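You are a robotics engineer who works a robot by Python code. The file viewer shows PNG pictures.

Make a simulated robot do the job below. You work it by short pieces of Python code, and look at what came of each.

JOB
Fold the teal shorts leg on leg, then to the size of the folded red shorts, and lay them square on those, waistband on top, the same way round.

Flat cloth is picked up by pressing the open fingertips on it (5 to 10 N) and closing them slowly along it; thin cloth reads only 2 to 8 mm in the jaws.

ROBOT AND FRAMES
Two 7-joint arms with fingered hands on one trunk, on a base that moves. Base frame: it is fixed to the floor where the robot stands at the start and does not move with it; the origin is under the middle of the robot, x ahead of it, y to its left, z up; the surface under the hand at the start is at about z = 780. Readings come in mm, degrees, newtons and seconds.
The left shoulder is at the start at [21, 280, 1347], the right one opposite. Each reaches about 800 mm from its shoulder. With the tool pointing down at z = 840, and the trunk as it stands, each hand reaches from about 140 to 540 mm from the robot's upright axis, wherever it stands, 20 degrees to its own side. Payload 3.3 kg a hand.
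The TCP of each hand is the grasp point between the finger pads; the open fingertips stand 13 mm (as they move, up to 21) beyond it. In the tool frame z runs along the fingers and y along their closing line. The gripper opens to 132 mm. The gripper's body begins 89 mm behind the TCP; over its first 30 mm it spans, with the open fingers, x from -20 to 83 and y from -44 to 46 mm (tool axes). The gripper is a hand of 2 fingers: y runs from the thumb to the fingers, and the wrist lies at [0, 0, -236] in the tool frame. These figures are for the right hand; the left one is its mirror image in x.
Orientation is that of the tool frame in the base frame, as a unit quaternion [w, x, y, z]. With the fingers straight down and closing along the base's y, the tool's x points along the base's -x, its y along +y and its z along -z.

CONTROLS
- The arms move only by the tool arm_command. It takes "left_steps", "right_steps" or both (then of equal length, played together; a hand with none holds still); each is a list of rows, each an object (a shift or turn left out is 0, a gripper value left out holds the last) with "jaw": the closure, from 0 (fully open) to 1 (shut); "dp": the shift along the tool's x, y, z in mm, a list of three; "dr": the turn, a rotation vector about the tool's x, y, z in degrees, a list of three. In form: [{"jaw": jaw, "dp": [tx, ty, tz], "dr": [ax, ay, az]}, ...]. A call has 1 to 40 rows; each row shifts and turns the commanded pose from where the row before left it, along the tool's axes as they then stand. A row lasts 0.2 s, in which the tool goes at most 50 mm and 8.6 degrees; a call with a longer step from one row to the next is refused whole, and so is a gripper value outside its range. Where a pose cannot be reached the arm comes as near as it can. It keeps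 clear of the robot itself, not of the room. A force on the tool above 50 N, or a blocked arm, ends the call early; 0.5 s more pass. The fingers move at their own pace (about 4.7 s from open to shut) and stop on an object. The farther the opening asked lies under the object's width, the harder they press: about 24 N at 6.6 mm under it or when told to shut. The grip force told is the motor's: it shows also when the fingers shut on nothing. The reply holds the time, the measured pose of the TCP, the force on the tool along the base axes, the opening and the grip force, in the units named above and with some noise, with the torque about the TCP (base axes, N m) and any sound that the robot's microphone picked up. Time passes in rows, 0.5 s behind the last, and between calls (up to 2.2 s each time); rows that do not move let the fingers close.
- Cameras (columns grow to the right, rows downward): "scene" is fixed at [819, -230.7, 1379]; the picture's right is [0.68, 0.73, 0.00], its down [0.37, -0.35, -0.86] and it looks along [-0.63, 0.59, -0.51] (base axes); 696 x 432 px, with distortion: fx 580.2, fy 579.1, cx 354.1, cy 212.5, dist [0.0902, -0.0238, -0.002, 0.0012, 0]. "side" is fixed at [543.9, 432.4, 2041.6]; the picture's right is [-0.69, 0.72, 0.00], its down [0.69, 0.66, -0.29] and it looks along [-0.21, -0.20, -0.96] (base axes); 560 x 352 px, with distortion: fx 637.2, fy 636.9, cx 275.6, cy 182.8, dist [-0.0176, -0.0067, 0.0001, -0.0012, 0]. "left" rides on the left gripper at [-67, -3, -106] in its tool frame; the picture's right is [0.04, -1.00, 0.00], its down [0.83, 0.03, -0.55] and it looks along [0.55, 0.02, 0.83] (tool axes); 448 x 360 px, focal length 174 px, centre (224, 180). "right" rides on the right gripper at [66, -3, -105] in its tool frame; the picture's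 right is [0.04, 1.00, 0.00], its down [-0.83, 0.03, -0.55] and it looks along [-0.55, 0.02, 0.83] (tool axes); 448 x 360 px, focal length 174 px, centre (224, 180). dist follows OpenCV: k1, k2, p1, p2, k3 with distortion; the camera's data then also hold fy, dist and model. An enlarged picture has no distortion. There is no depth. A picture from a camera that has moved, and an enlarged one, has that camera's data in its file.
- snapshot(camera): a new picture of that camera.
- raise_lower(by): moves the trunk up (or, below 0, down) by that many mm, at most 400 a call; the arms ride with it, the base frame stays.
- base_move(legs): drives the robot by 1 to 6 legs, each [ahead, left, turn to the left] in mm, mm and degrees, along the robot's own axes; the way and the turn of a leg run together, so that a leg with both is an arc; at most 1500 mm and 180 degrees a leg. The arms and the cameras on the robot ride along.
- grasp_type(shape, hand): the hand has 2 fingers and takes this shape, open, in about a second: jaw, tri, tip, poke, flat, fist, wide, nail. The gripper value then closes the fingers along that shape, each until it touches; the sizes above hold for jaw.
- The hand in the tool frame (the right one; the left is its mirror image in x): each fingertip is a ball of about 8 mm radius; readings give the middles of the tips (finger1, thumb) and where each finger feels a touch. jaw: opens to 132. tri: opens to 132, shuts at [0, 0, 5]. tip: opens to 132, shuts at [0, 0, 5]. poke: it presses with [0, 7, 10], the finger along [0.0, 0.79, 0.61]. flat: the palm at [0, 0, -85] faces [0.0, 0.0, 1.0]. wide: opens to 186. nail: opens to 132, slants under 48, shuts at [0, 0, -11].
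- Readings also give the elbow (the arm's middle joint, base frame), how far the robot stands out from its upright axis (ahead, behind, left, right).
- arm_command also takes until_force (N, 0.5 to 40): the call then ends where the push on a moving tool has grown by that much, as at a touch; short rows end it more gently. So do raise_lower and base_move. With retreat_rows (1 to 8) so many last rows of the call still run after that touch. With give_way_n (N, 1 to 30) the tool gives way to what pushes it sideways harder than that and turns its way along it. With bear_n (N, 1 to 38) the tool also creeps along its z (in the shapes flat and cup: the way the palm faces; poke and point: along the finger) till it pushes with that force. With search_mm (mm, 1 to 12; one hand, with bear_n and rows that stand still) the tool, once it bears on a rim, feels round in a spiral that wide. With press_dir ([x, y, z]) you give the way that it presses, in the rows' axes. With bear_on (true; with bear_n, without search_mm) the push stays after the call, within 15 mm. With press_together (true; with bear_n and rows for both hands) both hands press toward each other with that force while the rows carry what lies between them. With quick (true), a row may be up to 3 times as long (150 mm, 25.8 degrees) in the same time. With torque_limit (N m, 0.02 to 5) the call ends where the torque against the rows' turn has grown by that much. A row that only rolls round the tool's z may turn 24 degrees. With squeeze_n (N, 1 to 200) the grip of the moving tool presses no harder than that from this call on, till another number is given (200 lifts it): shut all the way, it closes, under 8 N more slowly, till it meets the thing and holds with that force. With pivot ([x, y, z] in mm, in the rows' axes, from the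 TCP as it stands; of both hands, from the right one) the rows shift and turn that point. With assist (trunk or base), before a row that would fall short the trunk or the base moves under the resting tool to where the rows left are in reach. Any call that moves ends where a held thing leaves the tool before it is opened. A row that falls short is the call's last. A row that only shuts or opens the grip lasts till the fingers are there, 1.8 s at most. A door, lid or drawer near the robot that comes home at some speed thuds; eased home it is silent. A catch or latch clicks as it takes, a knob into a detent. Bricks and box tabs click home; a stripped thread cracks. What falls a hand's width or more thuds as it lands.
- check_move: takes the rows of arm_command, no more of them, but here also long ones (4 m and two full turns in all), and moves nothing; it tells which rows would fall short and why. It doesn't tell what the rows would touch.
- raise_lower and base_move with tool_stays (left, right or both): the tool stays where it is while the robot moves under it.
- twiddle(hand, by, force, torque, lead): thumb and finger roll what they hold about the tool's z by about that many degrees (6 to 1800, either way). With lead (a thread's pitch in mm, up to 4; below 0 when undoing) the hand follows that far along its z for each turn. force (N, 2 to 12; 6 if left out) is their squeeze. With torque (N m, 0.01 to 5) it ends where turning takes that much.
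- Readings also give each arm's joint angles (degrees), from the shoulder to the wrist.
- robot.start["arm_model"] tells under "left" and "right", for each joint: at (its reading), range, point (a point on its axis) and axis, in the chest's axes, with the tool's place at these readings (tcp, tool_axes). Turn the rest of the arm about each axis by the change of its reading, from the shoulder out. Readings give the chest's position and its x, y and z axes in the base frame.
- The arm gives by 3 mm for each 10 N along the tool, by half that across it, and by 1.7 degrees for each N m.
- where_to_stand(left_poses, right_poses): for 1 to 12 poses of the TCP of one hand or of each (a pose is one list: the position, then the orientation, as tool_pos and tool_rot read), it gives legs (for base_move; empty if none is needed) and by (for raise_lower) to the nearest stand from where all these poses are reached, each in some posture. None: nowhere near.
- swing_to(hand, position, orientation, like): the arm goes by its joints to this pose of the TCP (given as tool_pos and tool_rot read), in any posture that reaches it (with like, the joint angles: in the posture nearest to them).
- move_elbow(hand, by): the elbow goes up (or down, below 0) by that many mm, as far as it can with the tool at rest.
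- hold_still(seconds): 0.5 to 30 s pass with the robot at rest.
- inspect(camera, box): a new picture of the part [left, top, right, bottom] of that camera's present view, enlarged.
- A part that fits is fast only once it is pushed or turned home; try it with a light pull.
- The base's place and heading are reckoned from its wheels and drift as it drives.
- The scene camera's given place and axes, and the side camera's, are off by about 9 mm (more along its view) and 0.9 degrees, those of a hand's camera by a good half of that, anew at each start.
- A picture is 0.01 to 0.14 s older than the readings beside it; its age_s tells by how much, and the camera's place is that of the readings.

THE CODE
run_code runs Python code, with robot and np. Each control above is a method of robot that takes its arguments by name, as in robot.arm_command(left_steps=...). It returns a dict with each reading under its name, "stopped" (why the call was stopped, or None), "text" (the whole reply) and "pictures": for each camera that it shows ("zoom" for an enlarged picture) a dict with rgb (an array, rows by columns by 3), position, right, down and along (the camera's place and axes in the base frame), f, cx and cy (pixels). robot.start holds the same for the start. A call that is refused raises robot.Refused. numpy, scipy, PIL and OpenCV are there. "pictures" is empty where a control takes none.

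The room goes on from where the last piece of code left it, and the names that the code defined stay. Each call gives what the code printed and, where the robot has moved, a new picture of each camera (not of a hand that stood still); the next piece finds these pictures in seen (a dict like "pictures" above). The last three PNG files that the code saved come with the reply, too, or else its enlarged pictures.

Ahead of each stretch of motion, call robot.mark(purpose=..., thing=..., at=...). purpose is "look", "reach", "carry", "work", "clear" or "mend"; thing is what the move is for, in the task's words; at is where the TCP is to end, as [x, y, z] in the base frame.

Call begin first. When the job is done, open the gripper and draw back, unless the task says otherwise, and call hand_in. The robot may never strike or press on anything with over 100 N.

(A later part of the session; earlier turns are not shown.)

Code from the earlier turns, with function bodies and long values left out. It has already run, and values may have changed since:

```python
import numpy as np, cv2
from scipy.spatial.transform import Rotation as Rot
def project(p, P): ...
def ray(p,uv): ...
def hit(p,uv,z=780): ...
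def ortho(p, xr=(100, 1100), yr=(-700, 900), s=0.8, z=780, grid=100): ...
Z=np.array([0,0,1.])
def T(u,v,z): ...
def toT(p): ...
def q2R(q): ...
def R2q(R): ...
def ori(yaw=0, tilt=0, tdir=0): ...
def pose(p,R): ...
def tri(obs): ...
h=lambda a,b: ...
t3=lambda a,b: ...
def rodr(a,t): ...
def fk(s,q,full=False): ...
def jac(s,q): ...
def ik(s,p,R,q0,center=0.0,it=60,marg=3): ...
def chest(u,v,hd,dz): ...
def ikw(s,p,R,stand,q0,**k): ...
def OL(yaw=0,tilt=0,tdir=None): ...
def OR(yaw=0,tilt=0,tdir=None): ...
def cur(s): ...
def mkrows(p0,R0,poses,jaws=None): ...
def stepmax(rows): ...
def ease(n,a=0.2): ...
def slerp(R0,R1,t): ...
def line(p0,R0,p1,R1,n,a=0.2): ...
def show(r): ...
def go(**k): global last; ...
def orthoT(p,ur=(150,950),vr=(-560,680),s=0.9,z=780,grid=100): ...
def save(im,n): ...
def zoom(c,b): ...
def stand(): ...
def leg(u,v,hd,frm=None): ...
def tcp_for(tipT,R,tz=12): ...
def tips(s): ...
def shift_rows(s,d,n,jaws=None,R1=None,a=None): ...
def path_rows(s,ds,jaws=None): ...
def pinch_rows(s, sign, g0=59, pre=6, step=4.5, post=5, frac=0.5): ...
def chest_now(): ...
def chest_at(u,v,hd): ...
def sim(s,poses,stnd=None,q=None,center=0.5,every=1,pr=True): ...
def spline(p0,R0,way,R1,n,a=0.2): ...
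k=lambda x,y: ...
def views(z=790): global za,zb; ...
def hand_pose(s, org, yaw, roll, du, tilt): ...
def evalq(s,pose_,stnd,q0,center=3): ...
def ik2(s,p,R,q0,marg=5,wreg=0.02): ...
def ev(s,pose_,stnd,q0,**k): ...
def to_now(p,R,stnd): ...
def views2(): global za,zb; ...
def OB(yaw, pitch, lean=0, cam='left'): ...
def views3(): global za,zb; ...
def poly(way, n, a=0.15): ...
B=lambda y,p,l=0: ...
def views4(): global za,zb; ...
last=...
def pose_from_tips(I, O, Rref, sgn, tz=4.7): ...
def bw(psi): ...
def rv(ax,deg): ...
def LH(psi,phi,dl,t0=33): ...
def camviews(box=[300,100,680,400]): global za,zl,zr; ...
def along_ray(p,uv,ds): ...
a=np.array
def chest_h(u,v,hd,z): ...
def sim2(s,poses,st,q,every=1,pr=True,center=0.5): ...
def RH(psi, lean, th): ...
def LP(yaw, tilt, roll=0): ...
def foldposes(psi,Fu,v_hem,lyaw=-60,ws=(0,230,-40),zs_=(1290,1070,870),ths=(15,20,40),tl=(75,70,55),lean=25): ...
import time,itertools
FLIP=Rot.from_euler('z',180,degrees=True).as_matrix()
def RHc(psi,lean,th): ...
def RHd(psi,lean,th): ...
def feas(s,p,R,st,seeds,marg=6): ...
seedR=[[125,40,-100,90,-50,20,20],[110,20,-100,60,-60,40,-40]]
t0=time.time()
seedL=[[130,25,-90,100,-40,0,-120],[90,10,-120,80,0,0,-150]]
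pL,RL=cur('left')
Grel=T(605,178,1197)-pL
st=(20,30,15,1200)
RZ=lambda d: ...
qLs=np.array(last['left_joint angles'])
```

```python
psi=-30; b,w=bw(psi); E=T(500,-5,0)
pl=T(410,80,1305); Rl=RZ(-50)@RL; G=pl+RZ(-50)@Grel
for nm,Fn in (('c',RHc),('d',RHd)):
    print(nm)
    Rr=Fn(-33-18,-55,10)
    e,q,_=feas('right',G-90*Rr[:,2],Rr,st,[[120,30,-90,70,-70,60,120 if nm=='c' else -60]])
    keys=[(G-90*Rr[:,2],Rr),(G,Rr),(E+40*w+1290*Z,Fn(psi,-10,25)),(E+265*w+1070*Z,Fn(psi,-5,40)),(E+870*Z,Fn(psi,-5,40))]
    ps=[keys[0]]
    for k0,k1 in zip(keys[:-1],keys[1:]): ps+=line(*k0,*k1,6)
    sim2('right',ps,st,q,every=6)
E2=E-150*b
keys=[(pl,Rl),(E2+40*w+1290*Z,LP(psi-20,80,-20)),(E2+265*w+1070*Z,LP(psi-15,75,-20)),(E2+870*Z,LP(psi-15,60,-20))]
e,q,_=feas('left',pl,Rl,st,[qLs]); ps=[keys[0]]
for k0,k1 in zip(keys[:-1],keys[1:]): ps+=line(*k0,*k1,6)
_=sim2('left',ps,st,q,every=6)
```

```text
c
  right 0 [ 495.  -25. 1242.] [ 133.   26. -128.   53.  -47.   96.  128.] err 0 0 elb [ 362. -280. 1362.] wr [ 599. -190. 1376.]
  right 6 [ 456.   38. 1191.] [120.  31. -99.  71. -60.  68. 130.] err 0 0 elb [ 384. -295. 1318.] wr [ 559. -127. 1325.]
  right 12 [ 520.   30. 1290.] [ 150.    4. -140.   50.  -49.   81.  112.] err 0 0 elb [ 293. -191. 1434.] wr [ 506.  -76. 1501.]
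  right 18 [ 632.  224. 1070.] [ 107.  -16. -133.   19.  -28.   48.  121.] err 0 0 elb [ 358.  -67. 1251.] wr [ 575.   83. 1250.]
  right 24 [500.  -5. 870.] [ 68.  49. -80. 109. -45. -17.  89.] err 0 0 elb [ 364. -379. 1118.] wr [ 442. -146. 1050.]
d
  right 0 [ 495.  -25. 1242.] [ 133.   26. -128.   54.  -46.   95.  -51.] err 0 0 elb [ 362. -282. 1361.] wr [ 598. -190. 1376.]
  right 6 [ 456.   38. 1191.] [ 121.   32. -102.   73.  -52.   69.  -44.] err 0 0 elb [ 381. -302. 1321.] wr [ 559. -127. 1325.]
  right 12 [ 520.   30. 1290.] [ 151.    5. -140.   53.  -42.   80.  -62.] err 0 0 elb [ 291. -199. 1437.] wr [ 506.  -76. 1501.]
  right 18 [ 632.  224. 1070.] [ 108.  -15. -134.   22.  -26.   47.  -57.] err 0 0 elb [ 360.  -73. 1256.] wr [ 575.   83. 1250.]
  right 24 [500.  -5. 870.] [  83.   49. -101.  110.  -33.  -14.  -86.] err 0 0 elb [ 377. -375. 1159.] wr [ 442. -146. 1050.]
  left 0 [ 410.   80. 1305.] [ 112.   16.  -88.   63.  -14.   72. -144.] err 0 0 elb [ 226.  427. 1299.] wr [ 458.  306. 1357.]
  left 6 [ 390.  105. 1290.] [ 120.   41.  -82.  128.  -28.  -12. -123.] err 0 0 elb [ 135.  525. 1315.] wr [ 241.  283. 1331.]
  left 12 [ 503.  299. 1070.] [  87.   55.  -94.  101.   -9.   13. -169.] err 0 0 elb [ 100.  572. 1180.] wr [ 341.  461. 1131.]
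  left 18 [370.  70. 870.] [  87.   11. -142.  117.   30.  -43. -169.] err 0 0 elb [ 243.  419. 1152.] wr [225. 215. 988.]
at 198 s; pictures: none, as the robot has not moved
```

```python
S1=(20,0,15)
pl1=T(415,55,1308); Rl1=RZ(-50)@RL; G=pl1+RZ(-50)@Grel
Rg=RHd(-33-18,-55,10)
plN,RlN=to_now(pl1,Rl1,S1)
prN,RrN=to_now(G-135*Rg[:,2]-135*Z,Rg,S1)
print(toT(plN).round(),toT(prN).round())
pl,Rl=cur('left'); pr,Rr=cur('right')
n=14
PL=poly([(pl,Rl),(plN,RlN)],n); PR=poly([(pr,Rr),(prN,RrN)],n)
sim('left',PL,every=6); sim('right',PR,every=3)
rl=mkrows(pl,Rl,PL); rr=mkrows(pr,Rr,PR)
print(stepmax(rl),stepmax(rr))
print(robot.check_move(left_steps=rl,right_steps=rr)['text'][:400])
```

```text
[ 480.  116. 1308.] [ 582.  -23. 1136.]
  left 0 [ 541.  169. 1311.] [ 136.   28.  -82.   81.  -35.   25. -121.] err 0 0 elb [ 224.  504. 1249.] wr [ 405.  354. 1362.]
  left 6 [ 512.  143. 1309.] [ 131.   21.  -83.   63.  -27.   54. -131.] err 0 0 elb [ 255.  478. 1238.] wr [ 462.  368. 1361.]
  left 12 [ 482.  117. 1308.] [ 127.    2.  -87.   30.   -9.   90. -127.] err 0 0 elb [ 298.  389. 1228.] wr [ 529.  343. 1360.]
  left 13 [ 480.  116. 1308.] [ 127.   -0.  -87.   25.   -6.   94. -125.] err 0 0 elb [ 302.  376. 1225.] wr [ 533.  340. 1360.]
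  right 0 [ 575.  -31. 1130.] [123.  77. -90. 120. -29.  20.  15.] err 0 0 elb [ 338. -447. 1110.] wr [ 495. -247. 1182.]
  right 3 [ 577.  -29. 1132.] [121.  70. -87. 105. -34.  38.   2.] err 0 0 elb [ 364. -426. 1122.] wr [ 544. -253. 1199.]
  right 6 [ 579.  -27. 1133.] [125.  59. -91.  87. -45.  56. -17.] err 0 0 elb [ 394. -389. 1152.] wr [ 594. -246. 1221.]
  right 9 [ 580.  -25. 1134.] [ 135.   43. -112.   66.  -50.   79.  -37.] err 0 0 elb [ 413. -326. 1206.] wr [ 640. -226. 1244.]
  right 12 [ 582.  -23. 1135.] [ 136.   28. -132.   48.  -33.  102.  -39.] err 0 0 elb [ 426. -259. 1229.] wr [ 678. -195. 1266.]
  right 13 [ 582.  -23. 1136.] [ 135.   26. -133.   46.  -29.  104.  -37.] err 0 0 elb [ 429. -252. 1227.] wr [ 682. -190. 1269.]
(np.float64(6.7), np.float64(4.1)) (np.float64(1.0), np.float64(5.0))
every row is in reach
left fingertips at the last pose, as now bent (base frame): [[452.0, 209.0, 1304.0], [436.0, 205.0, 1313.0]]
right fingertips at the last pose, as now bent (base frame): [[543.0, 65.0, 1125.0], [600.0, 132.0, 1141.0]]
at 200 s; pictures: scene, side
```

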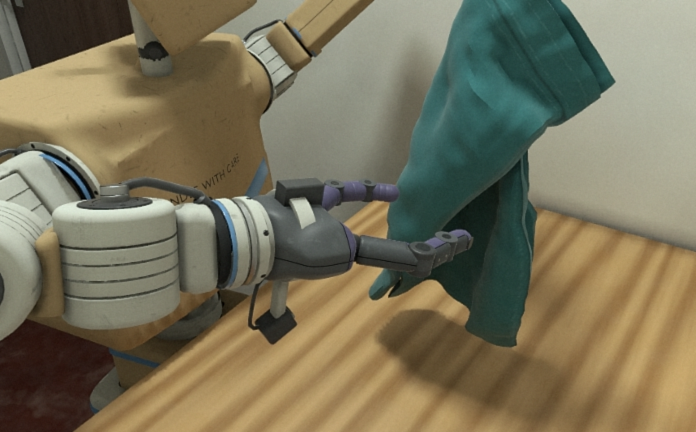

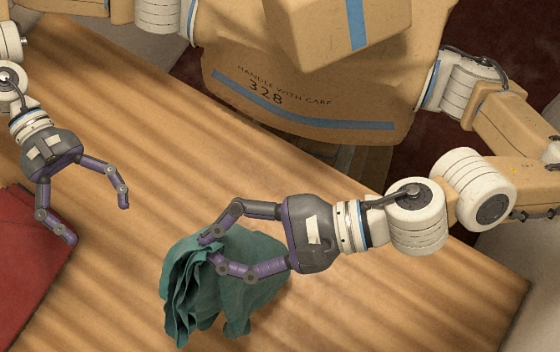

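```python
robot.mark(purpose='reach',thing='centre-fold end of the waistband',at=[float(x) for x in G])
rr[0]['jaw']=1-95/132
go(left_steps=rl,right_steps=rr)
if toT(last['right_elbow'])[1]>-370 and last['stopped'] is None:
    last=robot.base_move(legs=[leg(*S1)]); show(last)
    if last['stopped'] is None:
        last=robot.raise_lower(by=135,tool_stays='left'); show(last)
zs=zoom('scene',[230,0,600,300]); save(cv2.resize(zs['rgb'],None,fx=1.5,fy=1.5,interpolation=cv2.INTER_CUBIC),'a')
zd=zoom('side',[60,60,300,260]); save(cv2.resize(zd['rgb'],None,fx=2,fy=2,interpolation=cv2.INTER_CUBIC),'b')
zr=robot.snapshot(camera='right')['pictures']['right']; save(cv2.resize(zr['rgb'],None,fx=2.2,fy=2.2,interpolation=cv2.INTER_CUBIC),'c')
```

```text
stopped None t 204.4
left T [ 482.3  116.1 1309.2] F [0.7, -0.3, -2.3] gap 8.7 gf 24.1 q [128.7, -2.0, -86.9, 22.4, -12.3, 95.3, -129.9] elbowT [ 298.  371. 1230.]
right T [ 582.2  -21.8 1135.3] F [-0.4, 0.0, -0.6] gap 93.6 gf 0.1 q [136.3, 28.6, -131.9, 49.3, -24.3, 102.3, -32.0] elbowT [ 424. -260. 1229.]
stand [84.2 69. ] 13.8 chest z 1066.3 out [560.0, 280.0, 330.0, 470.0]
stopped None t 206.2
left T [ 417.    56.1 1309. ] F [0.8, -0.3, -2.3] gap 8.7 gf 23.7 q [128.6, -2.0, -86.9, 22.3, -12.3, 95.3, -129.9] elbowT [ 227.  307. 1230.]
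right T [ 519.7  -79.8 1135.1] F [-0.3, 0.1, -0.4] gap 93.6 gf 0.1 q [136.3, 28.6, -131.9, 49.2, -24.3, 102.3, -32.0] elbowT [ 367. -321. 1229.]
stand [20.1 -0.7] 15.0 chest z 1066.3 out [560.0, 290.0, 330.0, 470.0]
stopped None t 208.8
left T [ 415.7   56.1 1306.7] F [0.8, -0.1, -2.6] gap 8.7 gf 24.6 q [111.6, 15.5, -89.1, 61.9, -12.8, 73.0, -142.8] elbowT [ 223.  398. 1302.]
right T [ 519.6  -80.  1269.9] F [-0.2, -0.1, -0.4] gap 93.6 gf 0.1 q [127.5, 30.7, -126.8, 46.3, 2.5, 102.7, -6.4] elbowT [ 368. -330. 1343.]
stand [20.2 -0.6] 15.0 chest z 1201.5 out [560.0, 290.0, 390.0, 480.0]
at 210 s; pictures: scene, right, left, side, a.png, b.png, c.png
```

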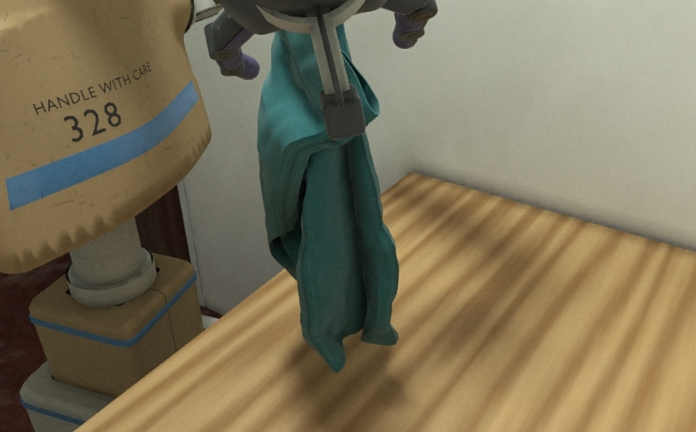

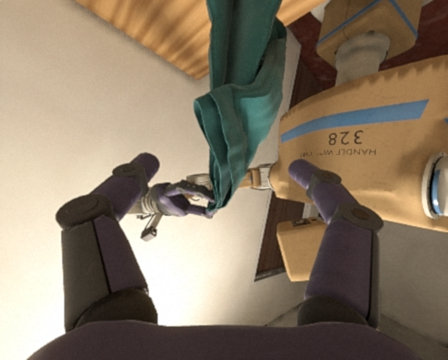

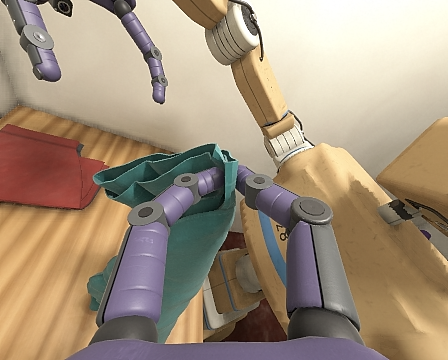

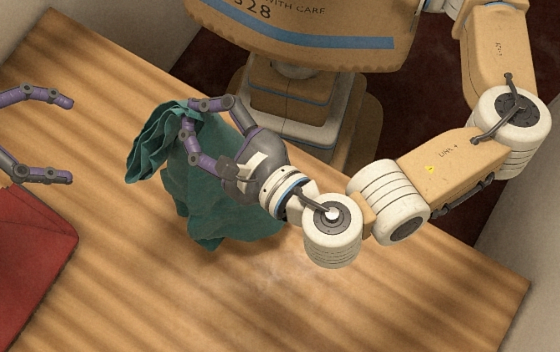

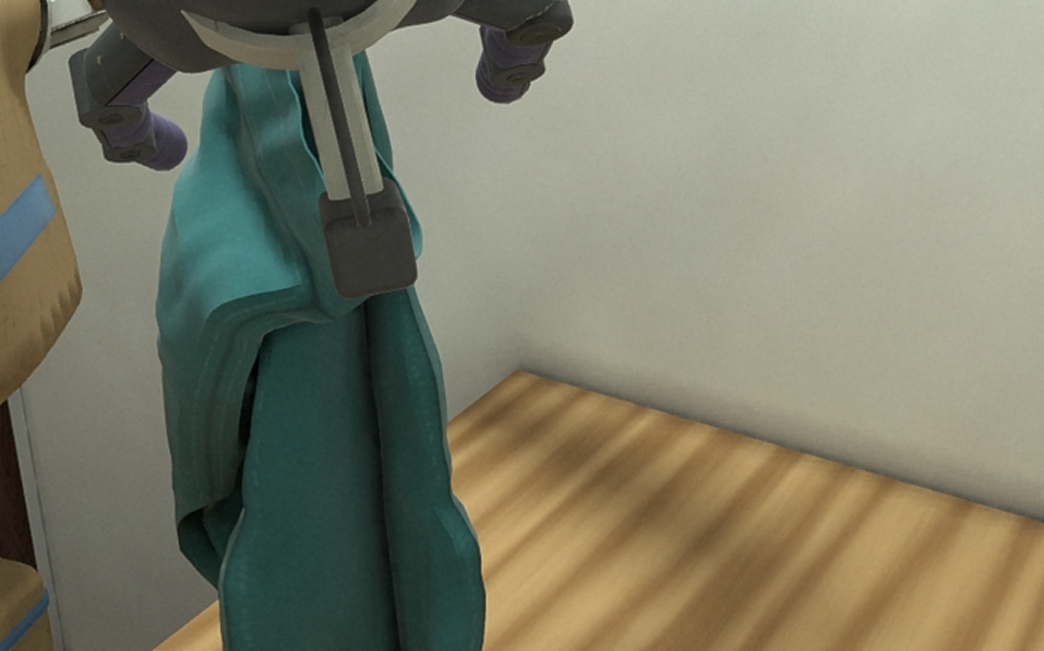

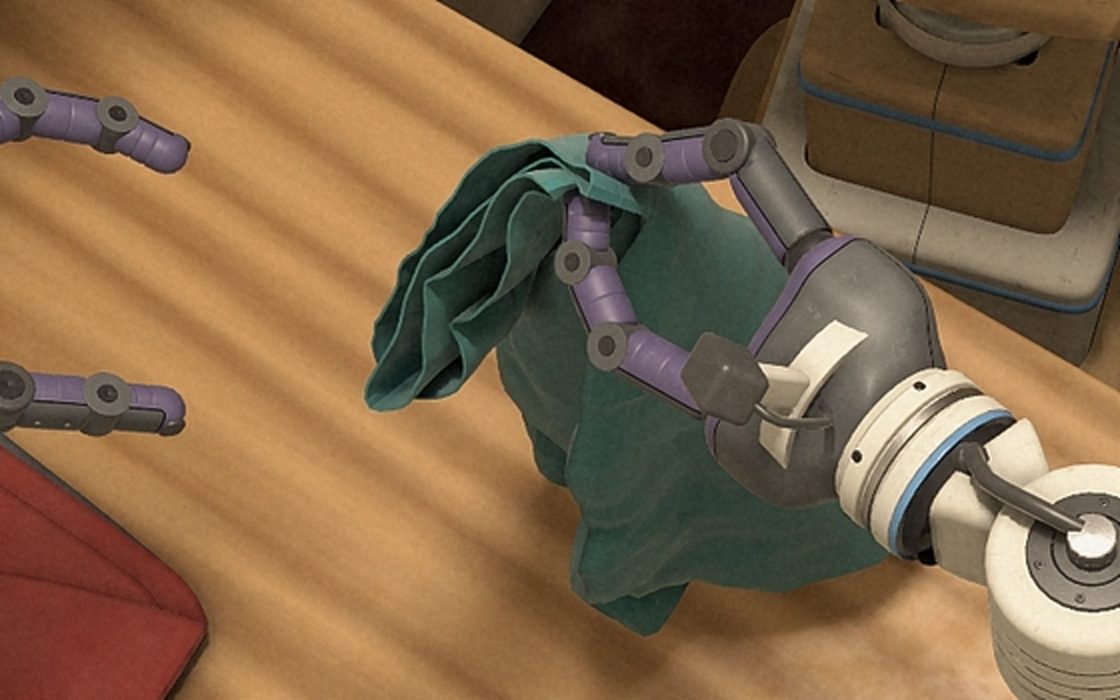

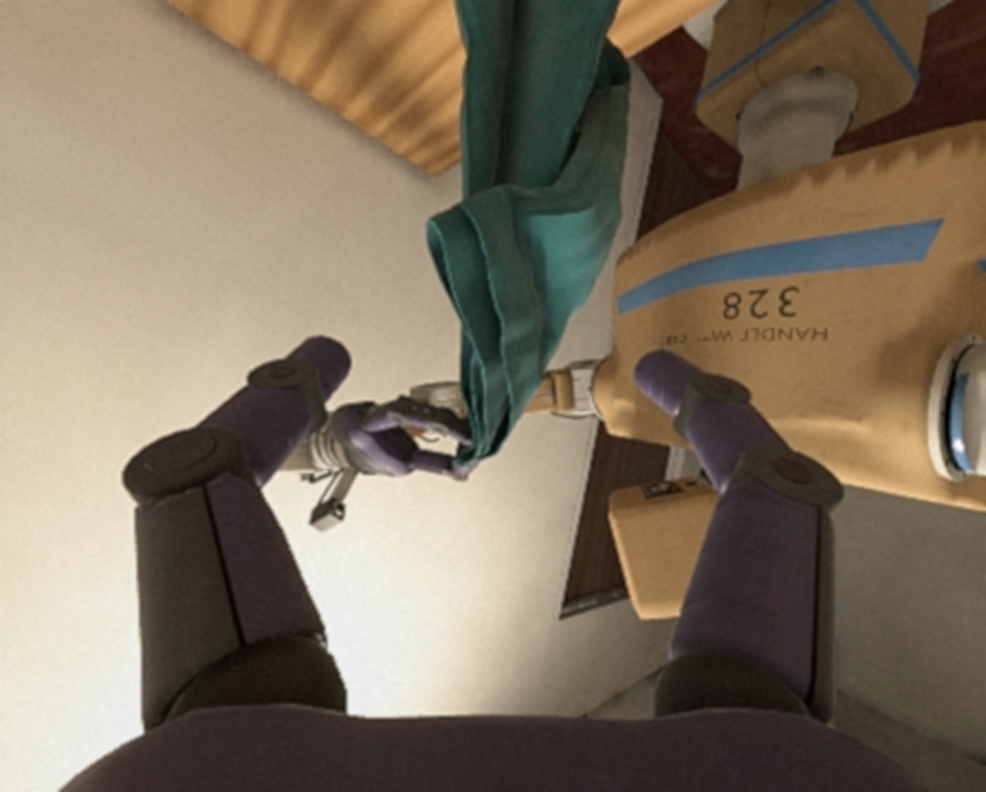

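```python
zr=zoom('right',[160,60,300,220]); z1=zoom('left',[70,120,250,260])
save(cv2.resize(zr['rgb'],None,fx=2,fy=2,interpolation=cv2.INTER_CUBIC),'a'); save(cv2.resize(z1['rgb'],None,fx=2,fy=2,interpolation=cv2.INTER_CUBIC),'b')
pL2,RL2=cur('left')
for nm,X in (('B',(652,195,1203)),('A',(636,186,1192)),('G',(605,178,1197)),('bot',(608,178,1162))):
    Xn=pL2+RL2@RL.T@(T(*X)-pL); print(nm,toT(Xn).round(),(project(zr,Xn)*2).round(),(project(z1,Xn)*2).round())
```

```text
B [ 504.  -11. 1199.] [348. 219.] [190. 262.]
A [ 487.   -5. 1188.] [395. 213.] [260. 328.]
G [ 461.   14. 1193.] [419. 280.] [361. 403.]
bot [ 463.   12. 1158.] [444. 163.] [334. 462.]
at 212 s; pictures: a.png, b.png
```

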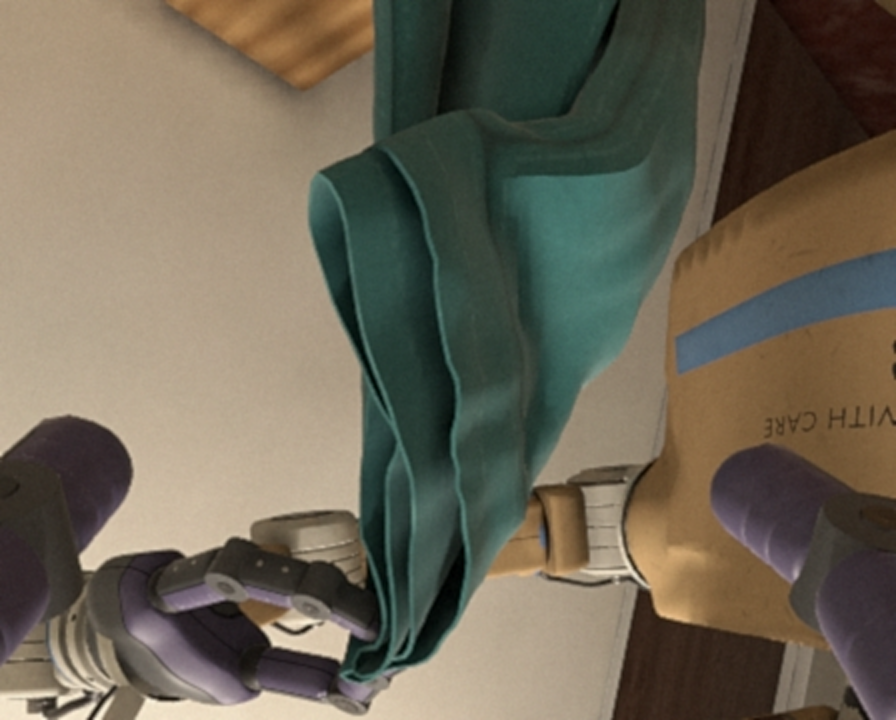

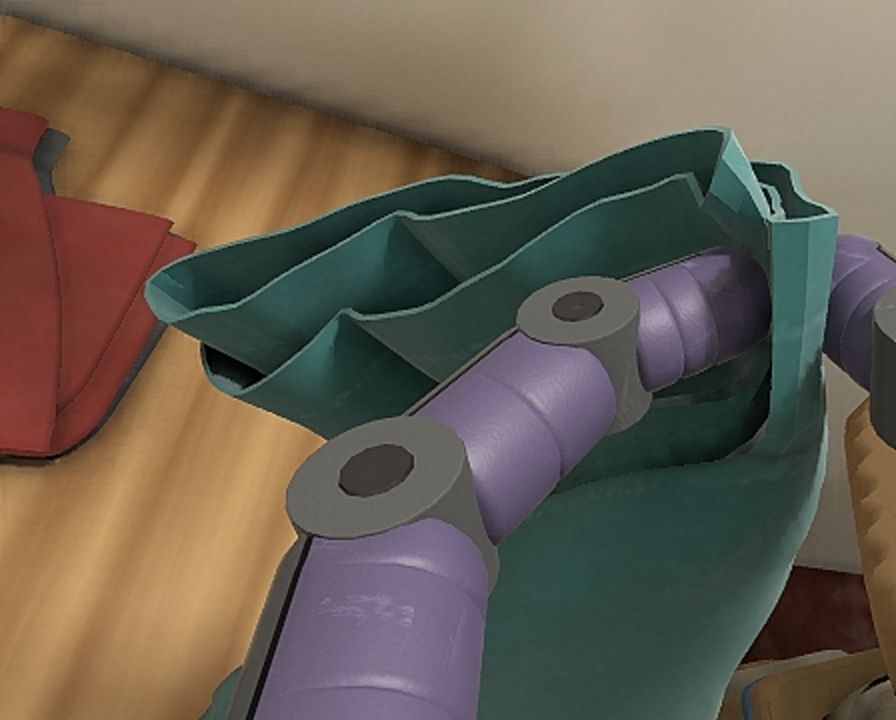

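```python
Bc,e=tri([(zr,a([318,176])/2),(z1,a([147,292])/2)]); print('B',toT(Bc).round(),e)
Ac,e=tri([(zr,a([372,148])/2),(z1,a([205,365])/2)]); print('A',toT(Ac).round(),e)
K,e=tri([(zr,a([352,335])/2),(z1,a([398,213])/2)]); print('kinkB?',toT(K).round(),e)
print('left tcp in right cam',(project(zr,pL2)*2).round(),[(project(zr,T(*t))*2).round() for t in tips('left')])
# band's lower corner: 42 mm from A along the ray
for X in along_ray(zr,a([478,112])/2,[170,180,190,200,210]): print(toT(X).round(),round(np.linalg.norm(X-Ac)),(project(z1,X)*2).round())
pr,Rr=cur('right'); print(toT(Rr[:,2]).round(2),toT(Rr[:,0]).round(2))
```

```text
B [ 511.   -6. 1190.] [0.2 0.2]
A [ 496.   -1. 1174.] [0.7 0.7]
kinkB? [ 477.   -6. 1227.] [14.8 14.8]
left tcp in right cam [375. 636.] [array([371., 628.]), array([400., 654.])]
[ 510.  -60. 1190.] 62 [226. 146.]
[ 504.  -53. 1185.] 54 [239. 181.]
[ 499.  -46. 1180.] 46 [252. 217.]
[ 494.  -39. 1175.] 38 [265. 252.]
[ 488.  -32. 1170.] 33 [278. 286.]
[-0.44  0.7  -0.57] [ 0.47 -0.35 -0.81]
at 212 s; pictures: none, as the robot has not moved
```

```python
G=T(469,4,1180)
Rg=RHd(-43,-52,8)
pr,Rr=cur('right')
PR=poly([(pr,Rr),(G-70*Rg[:,2],slerp(Rr,Rg,0.6)),(G-4*Rg[:,2],Rg)],10)
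rr=mkrows(pr,Rr,PR,[None]*3+[1-74/132]+[None]*6)
ck=robot.check_move(right_steps=rr)['text']; print(ck[:300])
if 'every row is in reach' in ck:
    robot.mark(purpose='reach',thing='centre-fold end of the waistband',at=[float(x) for x in PR[-1][0]])
    go(right_steps=rr)
    zr=zoom('right',[130,60,320,230]); z1=zoom('left',[40,110,250,270]); zd=zoom('side',[60,80,230,220])
    for im,nm in ((zr,'a'),(z1,'b'),(zd,'c')): save(cv2.resize(im['rgb'],None,fx=2,fy=2,interpolation=cv2.INTER_CUBIC),nm)
```

```text
every row is in reach
right fingertips at the last pose, as now bent (base frame): [[429.0, 52.0, 1172.0], [487.0, 146.0, 1187.0]]
stopped None t 216.1
left T [ 415.5   56.3 1307.7] F [0.6, -0.2, -2.5] gap 8.7 gf 24.4 q [111.7, 15.5, -89.0, 61.8, -12.9, 73.0, -142.8] elbowT [ 222.  397. 1303.]
right T [ 470.8    2.3 1181.9] F [-0.3, 0.2, -0.6] gap 73.8 gf 0.0 q [125.8, 26.1, -131.3, 66.8, 6.5, 84.6, -9.0] elbowT [ 375. -307. 1340.]
stand [20.2 -0.6] 15.0 chest z 1201.4 out [570.0, 290.0, 400.0, 470.0]
at 216 s; pictures: scene, right, side, a.png, b.png, c.png
```

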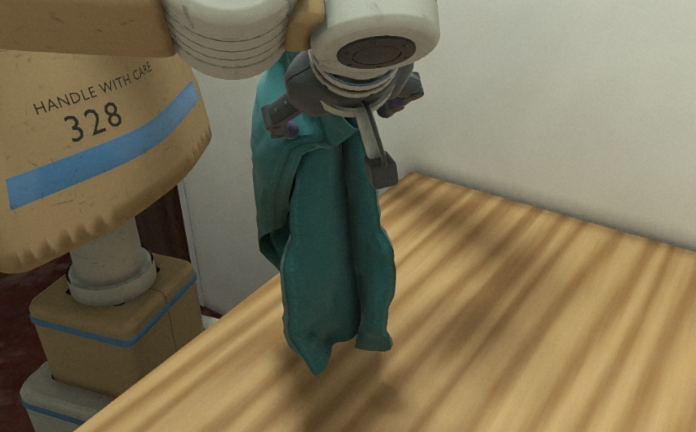

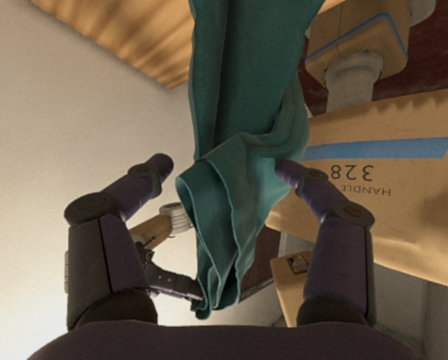

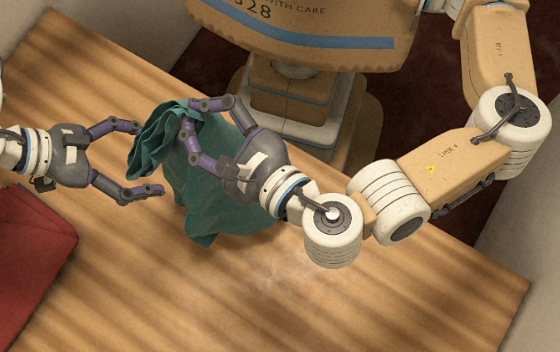

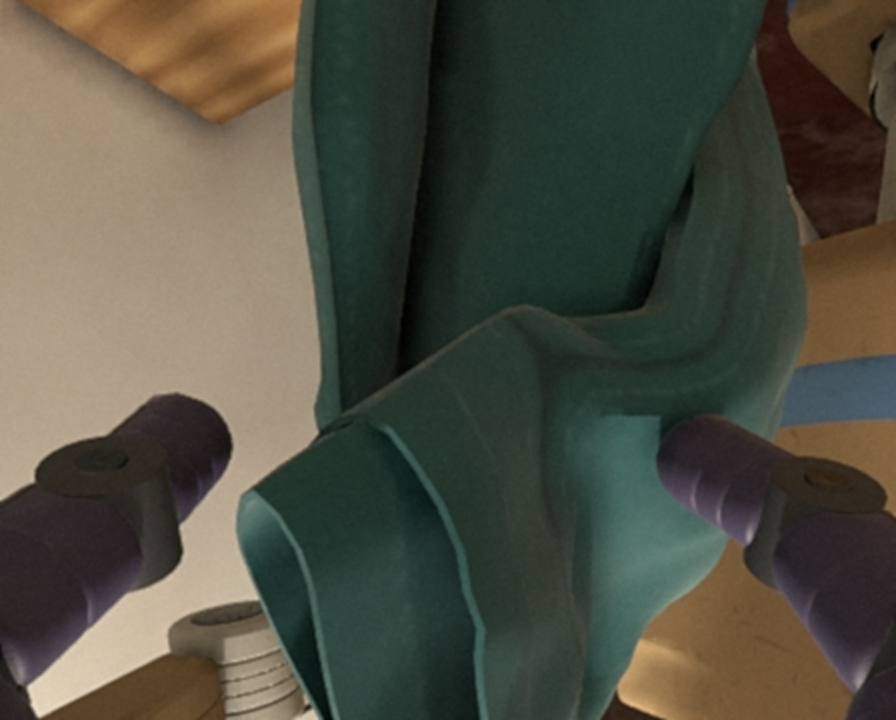

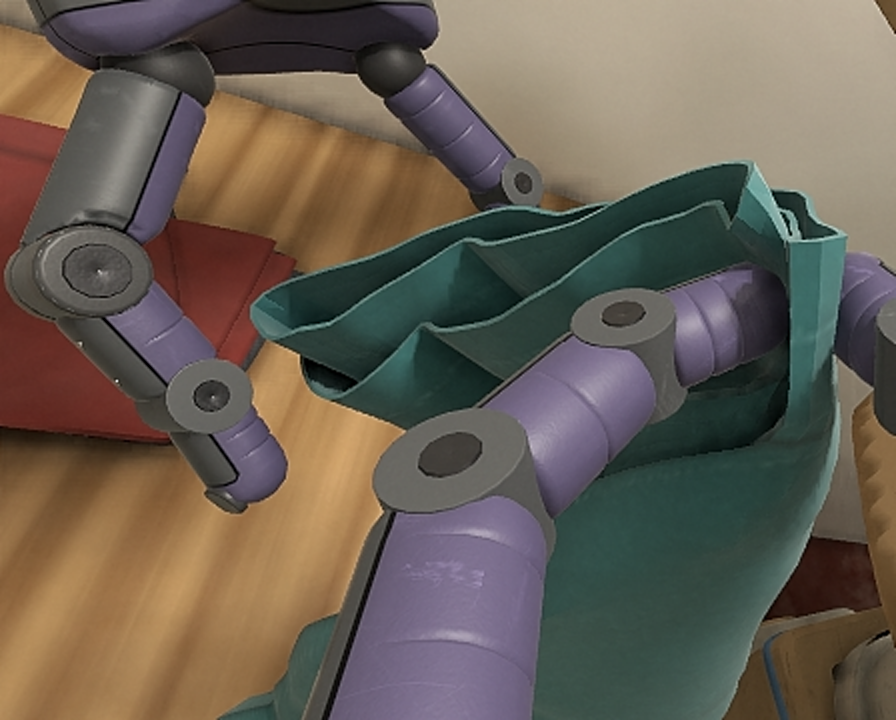

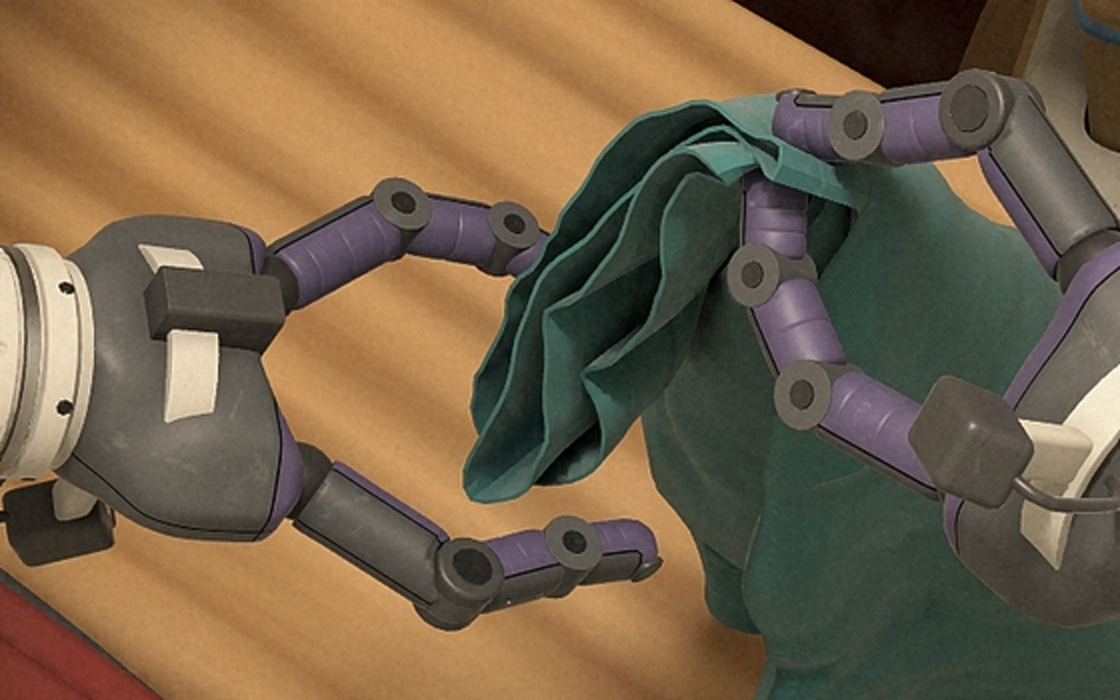

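```python
rows=[{'jaw':1.0,'dp':[0,0,0.4]} for _ in range(8)]+[{'dp':[0,0,0]} for _ in range(6)]
go(right_steps=rows)
print(tips('right'),np.linalg.norm(np.diff(tips('right'),axis=0)))
zr=zoom('right',[130,60,320,230]); z1=zoom('left',[40,110,250,270]); zd=zoom('side',[60,80,230,220])
for im,nm in ((zr,'a'),(z1,'b'),(zd,'c')): save(cv2.resize(im['rgb'],None,fx=2,fy=2,interpolation=cv2.INTER_CUBIC),nm)
```

```text
stopped None t 222.2
left T [ 415.3   56.3 1307.7] F [0.6, -0.1, -2.3] gap 8.7 gf 23.9 q [111.7, 15.5, -89.0, 61.8, -12.9, 73.0, -142.8] elbowT [ 222.  397. 1303.]
right T [ 469.2    4.4 1181.1] F [-0.4, 0.0, -0.3] gap 0.0 gf 24.1 q [125.9, 26.1, -131.3, 67.3, 6.4, 84.1, -8.9] elbowT [ 375. -307. 1340.]
stand [20.2 -0.6] 15.0 chest z 1201.4 out [570.0, 290.0, 400.0, 460.0]
[[ 456.8   -1.6 1175.7]
 [ 469.6   10.8 1179.2]] 18.16177304119838
at 222 s; pictures: scene, right, side, a.png, b.png, c.png
```

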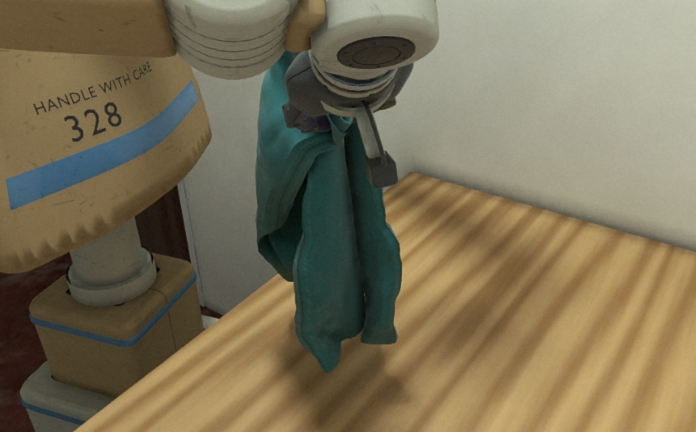

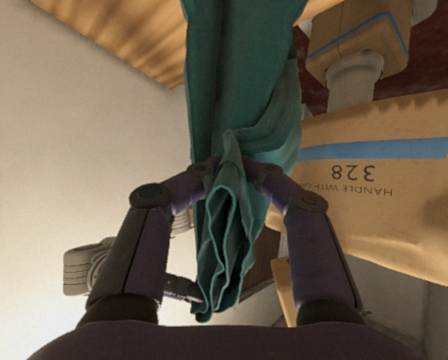

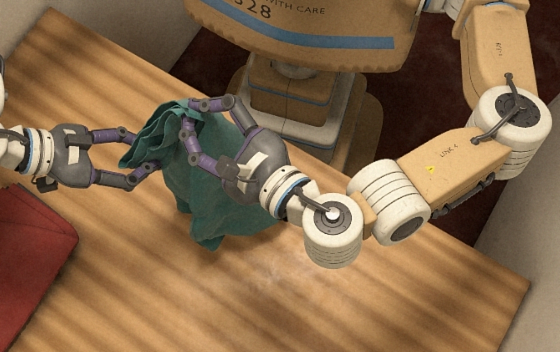

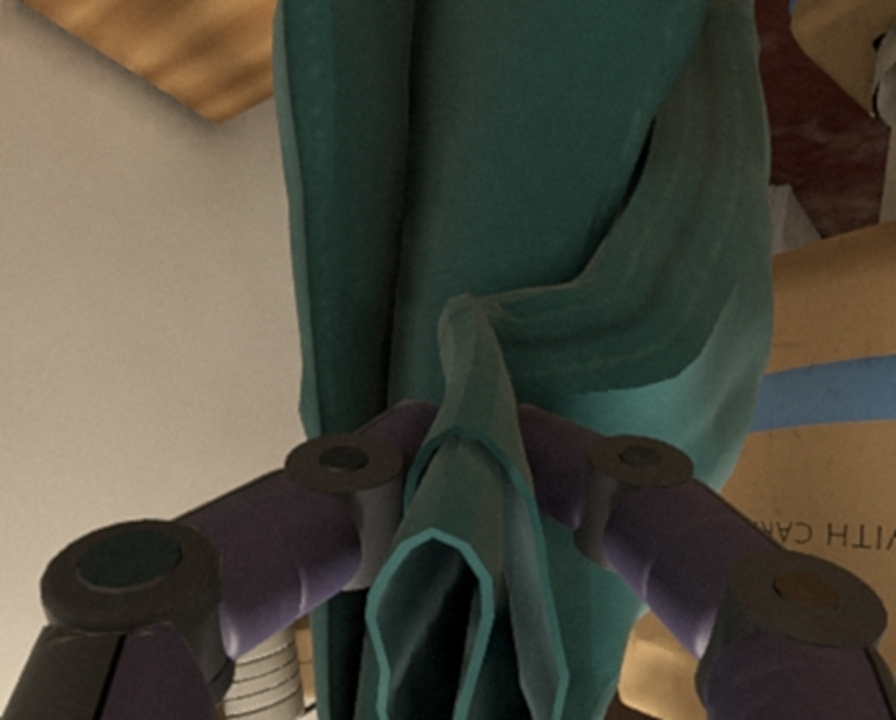

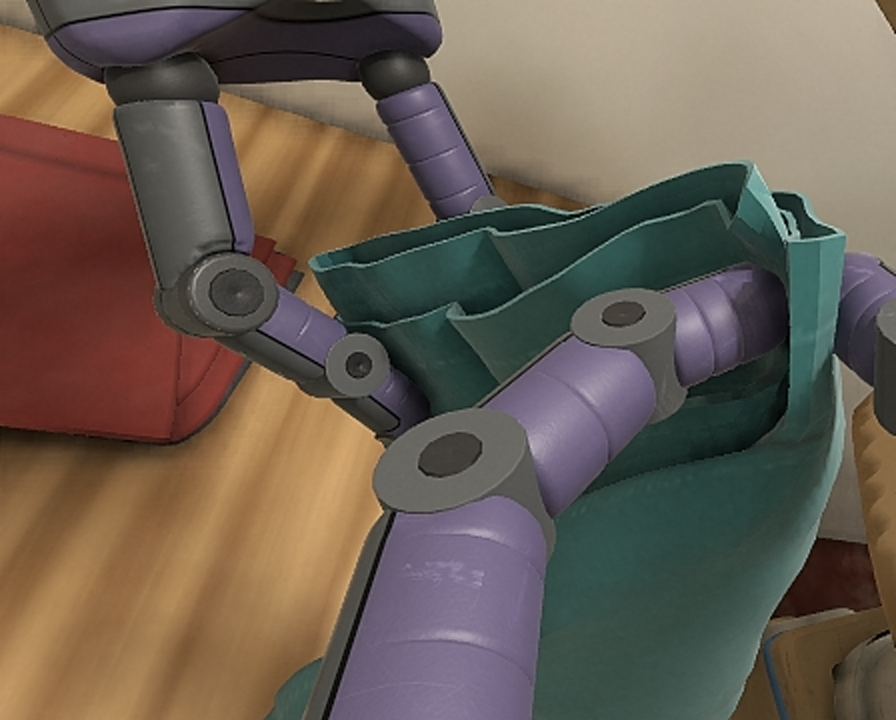

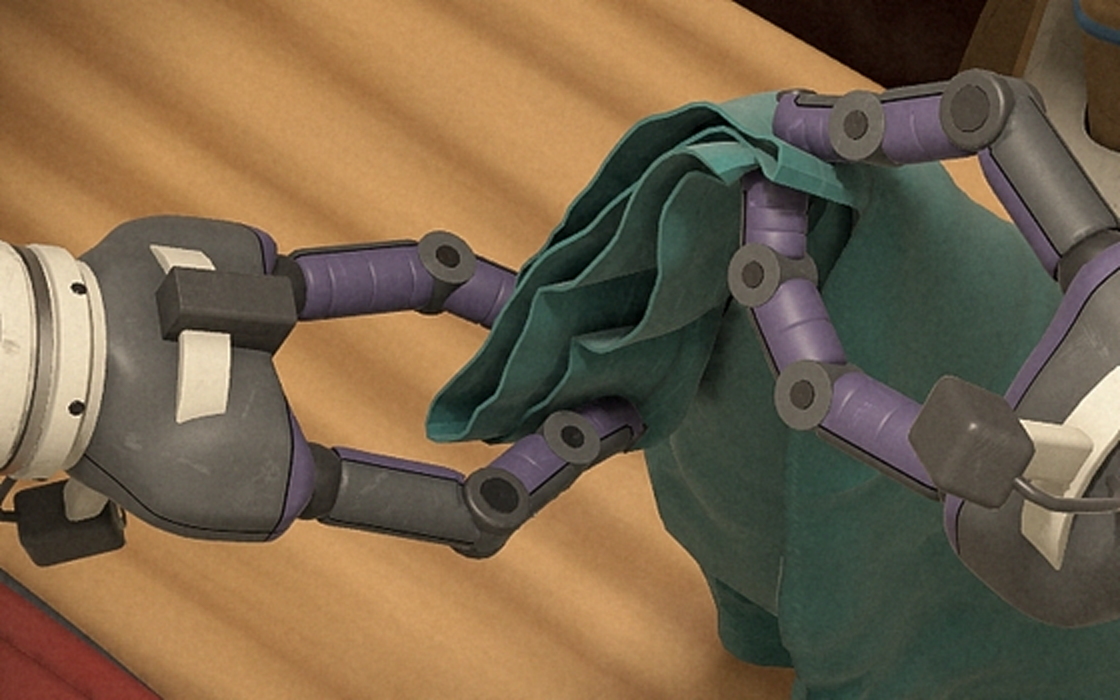

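```python
psi=-30; b,w=bw(psi)
pl,Rl=cur('left'); pr,Rr=cur('right')
pl1=T(395,75,1300); Rl1=LP(psi-20,90,-10)
pr1=pl1+154*b; Rr1=RHd(psi,5,15)
n=16; PL=line(pl,Rl,pl1,Rl1,n); PR=[]
d0=pr-pl; d1=pr1-pl1
for (p,R),t in zip(PL,ease(n,0.2)):
    d=d0/np.linalg.norm(d0)*(1-t)+d1/np.linalg.norm(d1)*t; d*= (np.linalg.norm(d0)*(1-t)+np.linalg.norm(d1)*t)/np.linalg.norm(d)
    PR.append((p+d,slerp(Rr,Rr1,t)))
print(np.linalg.norm(d0))
sim('left',PL,every=5); sim('right',PR,every=5)
rl=mkrows(pl,Rl,PL); rr=mkrows(pr,Rr,PR); print(stepmax(rl),stepmax(rr))
ck=robot.check_move(left_steps=rl,right_steps=rr)['text']; print(ck[:300])
if 'every row is in reach' in ck:
    robot.mark(purpose='work',thing='teal shorts, hung flat by the waistband',at=[float(x) for x in pr1])
    go(left_steps=rl,right_steps=rr)
    robot.hold_still(seconds=1.0)
    zs=zoom('scene',[200,0,620,432]); save(cv2.resize(zs['rgb'],None,fx=1.8,fy=1.8,interpolation=cv2.INTER_CUBIC),'a')
    zd=zoom('side',[80,60,340,290]); save(cv2.resize(zd['rgb'],None,fx=2,fy=2,interpolation=cv2.INTER_CUBIC),'b')
```

```text
147.07076527984762
  left 0 [ 415.   57. 1308.] [ 112.   17.  -90.   63.  -12.   72. -142.] err 0 0 elb [ 223.  400. 1301.] wr [ 459.  283. 1360.]
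  left 5 [ 408.   63. 1305.] [ 113.   32.  -90.   92.   -9.   41. -142.] err 0 0 elb [ 178.  466. 1300.] wr [ 380.  294. 1348.]
  left 10 [ 401.   70. 1302.] [ 113.   42.  -88.  117.  -11.    7. -144.] err 0 0 elb [ 143.  500. 1292.] wr [ 298.  281. 1325.]
  left 15 [ 395.   75. 1300.] [ 112.   43.  -85.  131.  -14.  -21. -145.] err 0 0 elb [ 141.  504. 1285.] wr [ 243.  256. 1300.]
  right 0 [ 471.    4. 1182.] [ 126.   24. -132.   65.    6.   85.  -10.] err 0 0 elb [ 378. -302. 1340.] wr [ 591. -137. 1330.]
  right 5 [ 501.   -6. 1210.] [ 137.   14. -142.   59.  -10.   87.  -27.] err 0 0 elb [ 345. -262. 1392.] wr [ 573. -118. 1406.]
  right 10 [ 524.   -8. 1261.] [ 150.    6. -142.   58.  -24.   85.  -38.] err 42 7 elb [ 295. -236. 1436.] wr [ 510.  -89. 1486.]
  right 15 [ 528.   -2. 1300.] [ 157.   -1. -142.   62.  -46.   69.  -59.] err 14 7 elb [ 253. -210. 1457.] wr [ 456.  -66. 1508.]
(np.float64(2.1), np.float64(4.0)) (np.float64(11.5), np.float64(4.1))
every row is in reach
left fingertips at the last pose, as now bent (base frame): [[377.0, 155.0, 1299.0], [367.0, 140.0, 1302.0]]
right fingertips at the last pose, as now bent (base frame): [[514.0, 93.0, 1291.0], [520.0, 109.0, 1296.0]]
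stopped None t 227.7
left T [ 394.    74.4 1300.1] F [0.8, -0.1, -0.6] gap 8.7 gf 24.0 q [111.1, 42.0, -82.7, 131.5, -16.3, -21.8, -143.4] elbowT [ 143.  503. 1284.]
right T [ 527.5   -3.  1299.6] F [-0.7, -0.3, -1.6] gap 0.0 gf 24.5 q [133.9, -2.4, -146.0, 18.3, 64.0, 114.5, 36.9] elbowT [ 336. -175. 1380.]
stand [20.2 -0.6] 15.0 chest z 1200.8 out [520.0, 290.0, 520.0, 340.0]
at 229 s; pictures: scene, right, left, side, a.png, b.png
```

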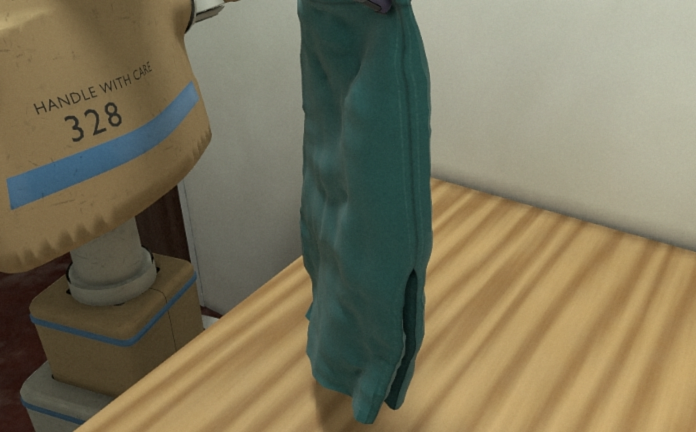

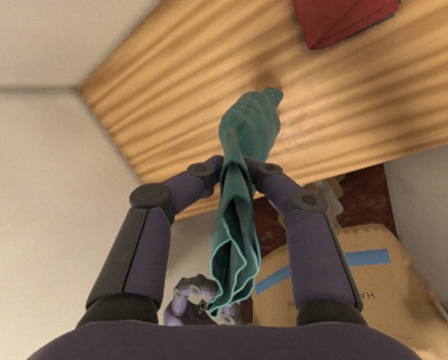

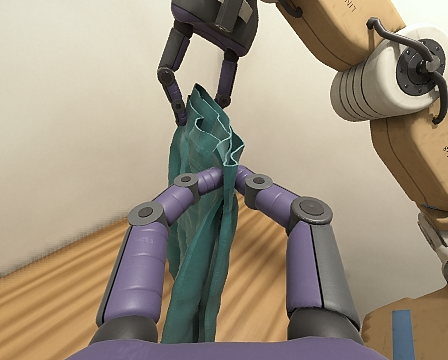

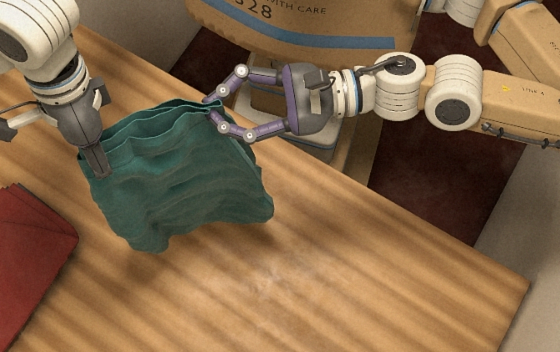

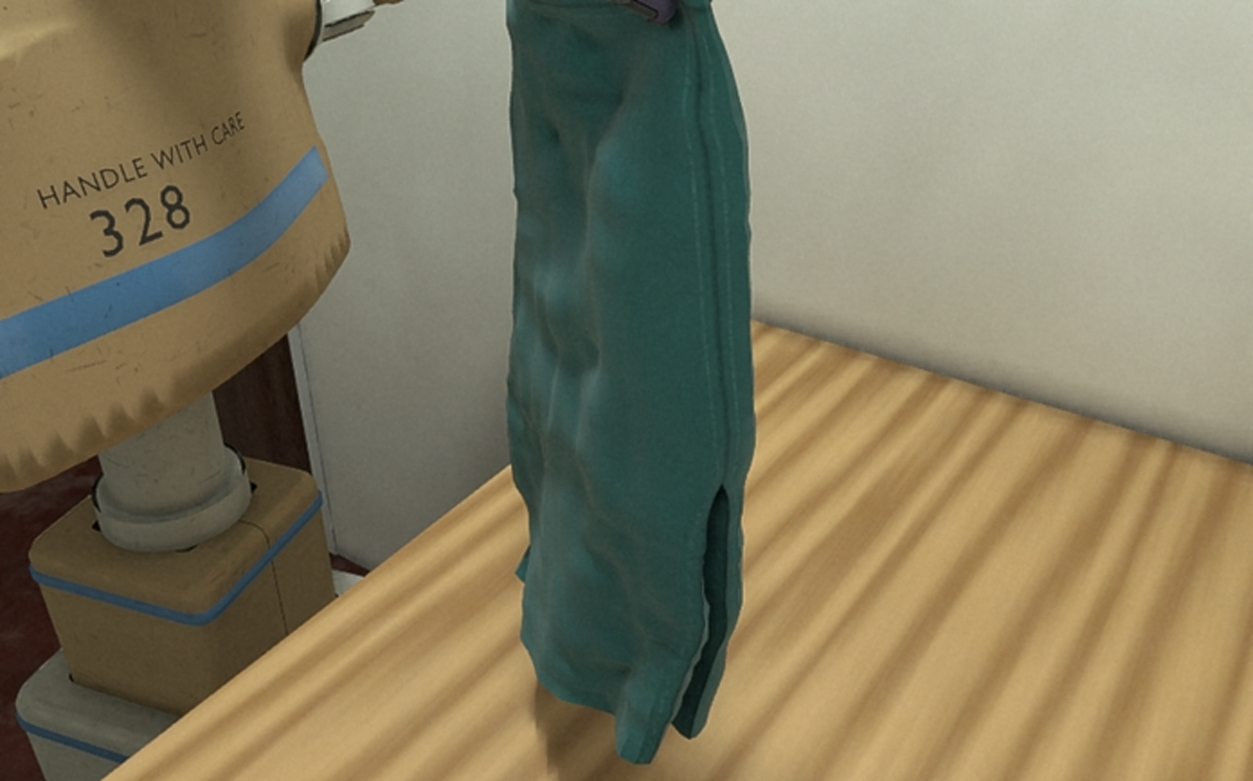

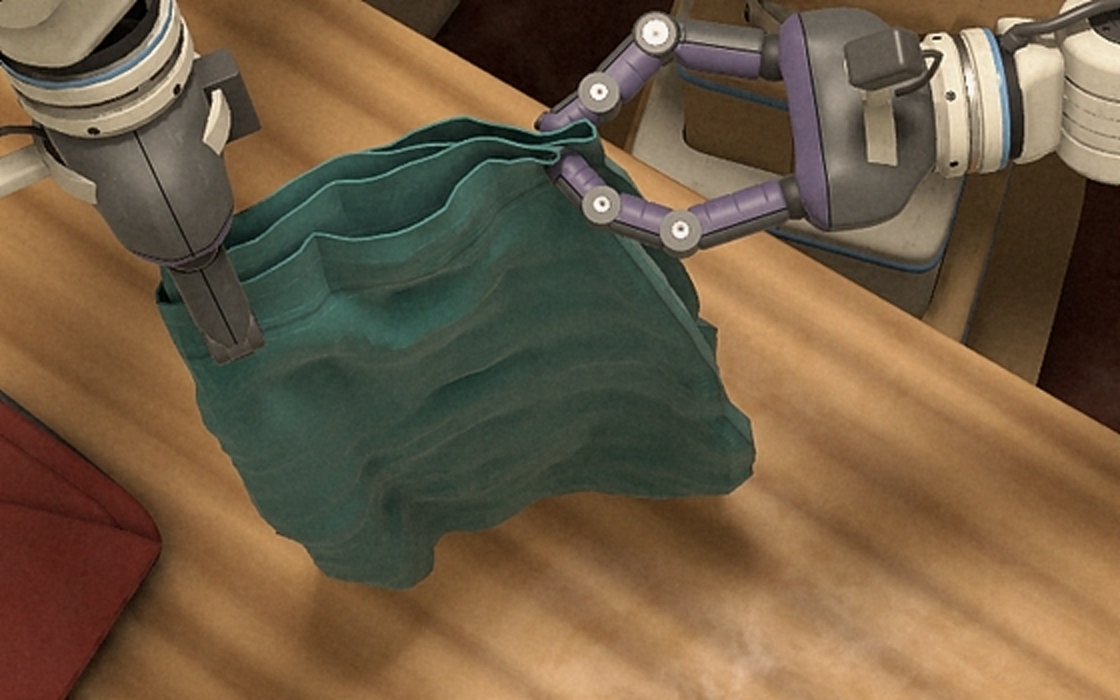

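```python
zs=zoom('scene',[250,240,470,432]); save(cv2.resize(zs['rgb'],None,fx=1.6,fy=1.6,interpolation=cv2.INTER_CUBIC),'a')
zr=zoom('right',[190,70,310,180]); save(cv2.resize(zr['rgb'],None,fx=2,fy=2,interpolation=cv2.INTER_CUBIC),'b')
zd=zoom('side',[80,110,300,270]); save(cv2.resize(zd['rgb'],None,fx=2,fy=2,interpolation=cv2.INTER_CUBIC),'c')
print(tips('left'),tips('right'))
```

```text
[[ 400.7   75.8 1298.4]
 [ 388.3   63.5 1302.7]] [[ 522.1  -13.  1290.2]
 [ 530.6    1.2 1296.1]]
at 229 s; pictures: a.png, b.png, c.png
```

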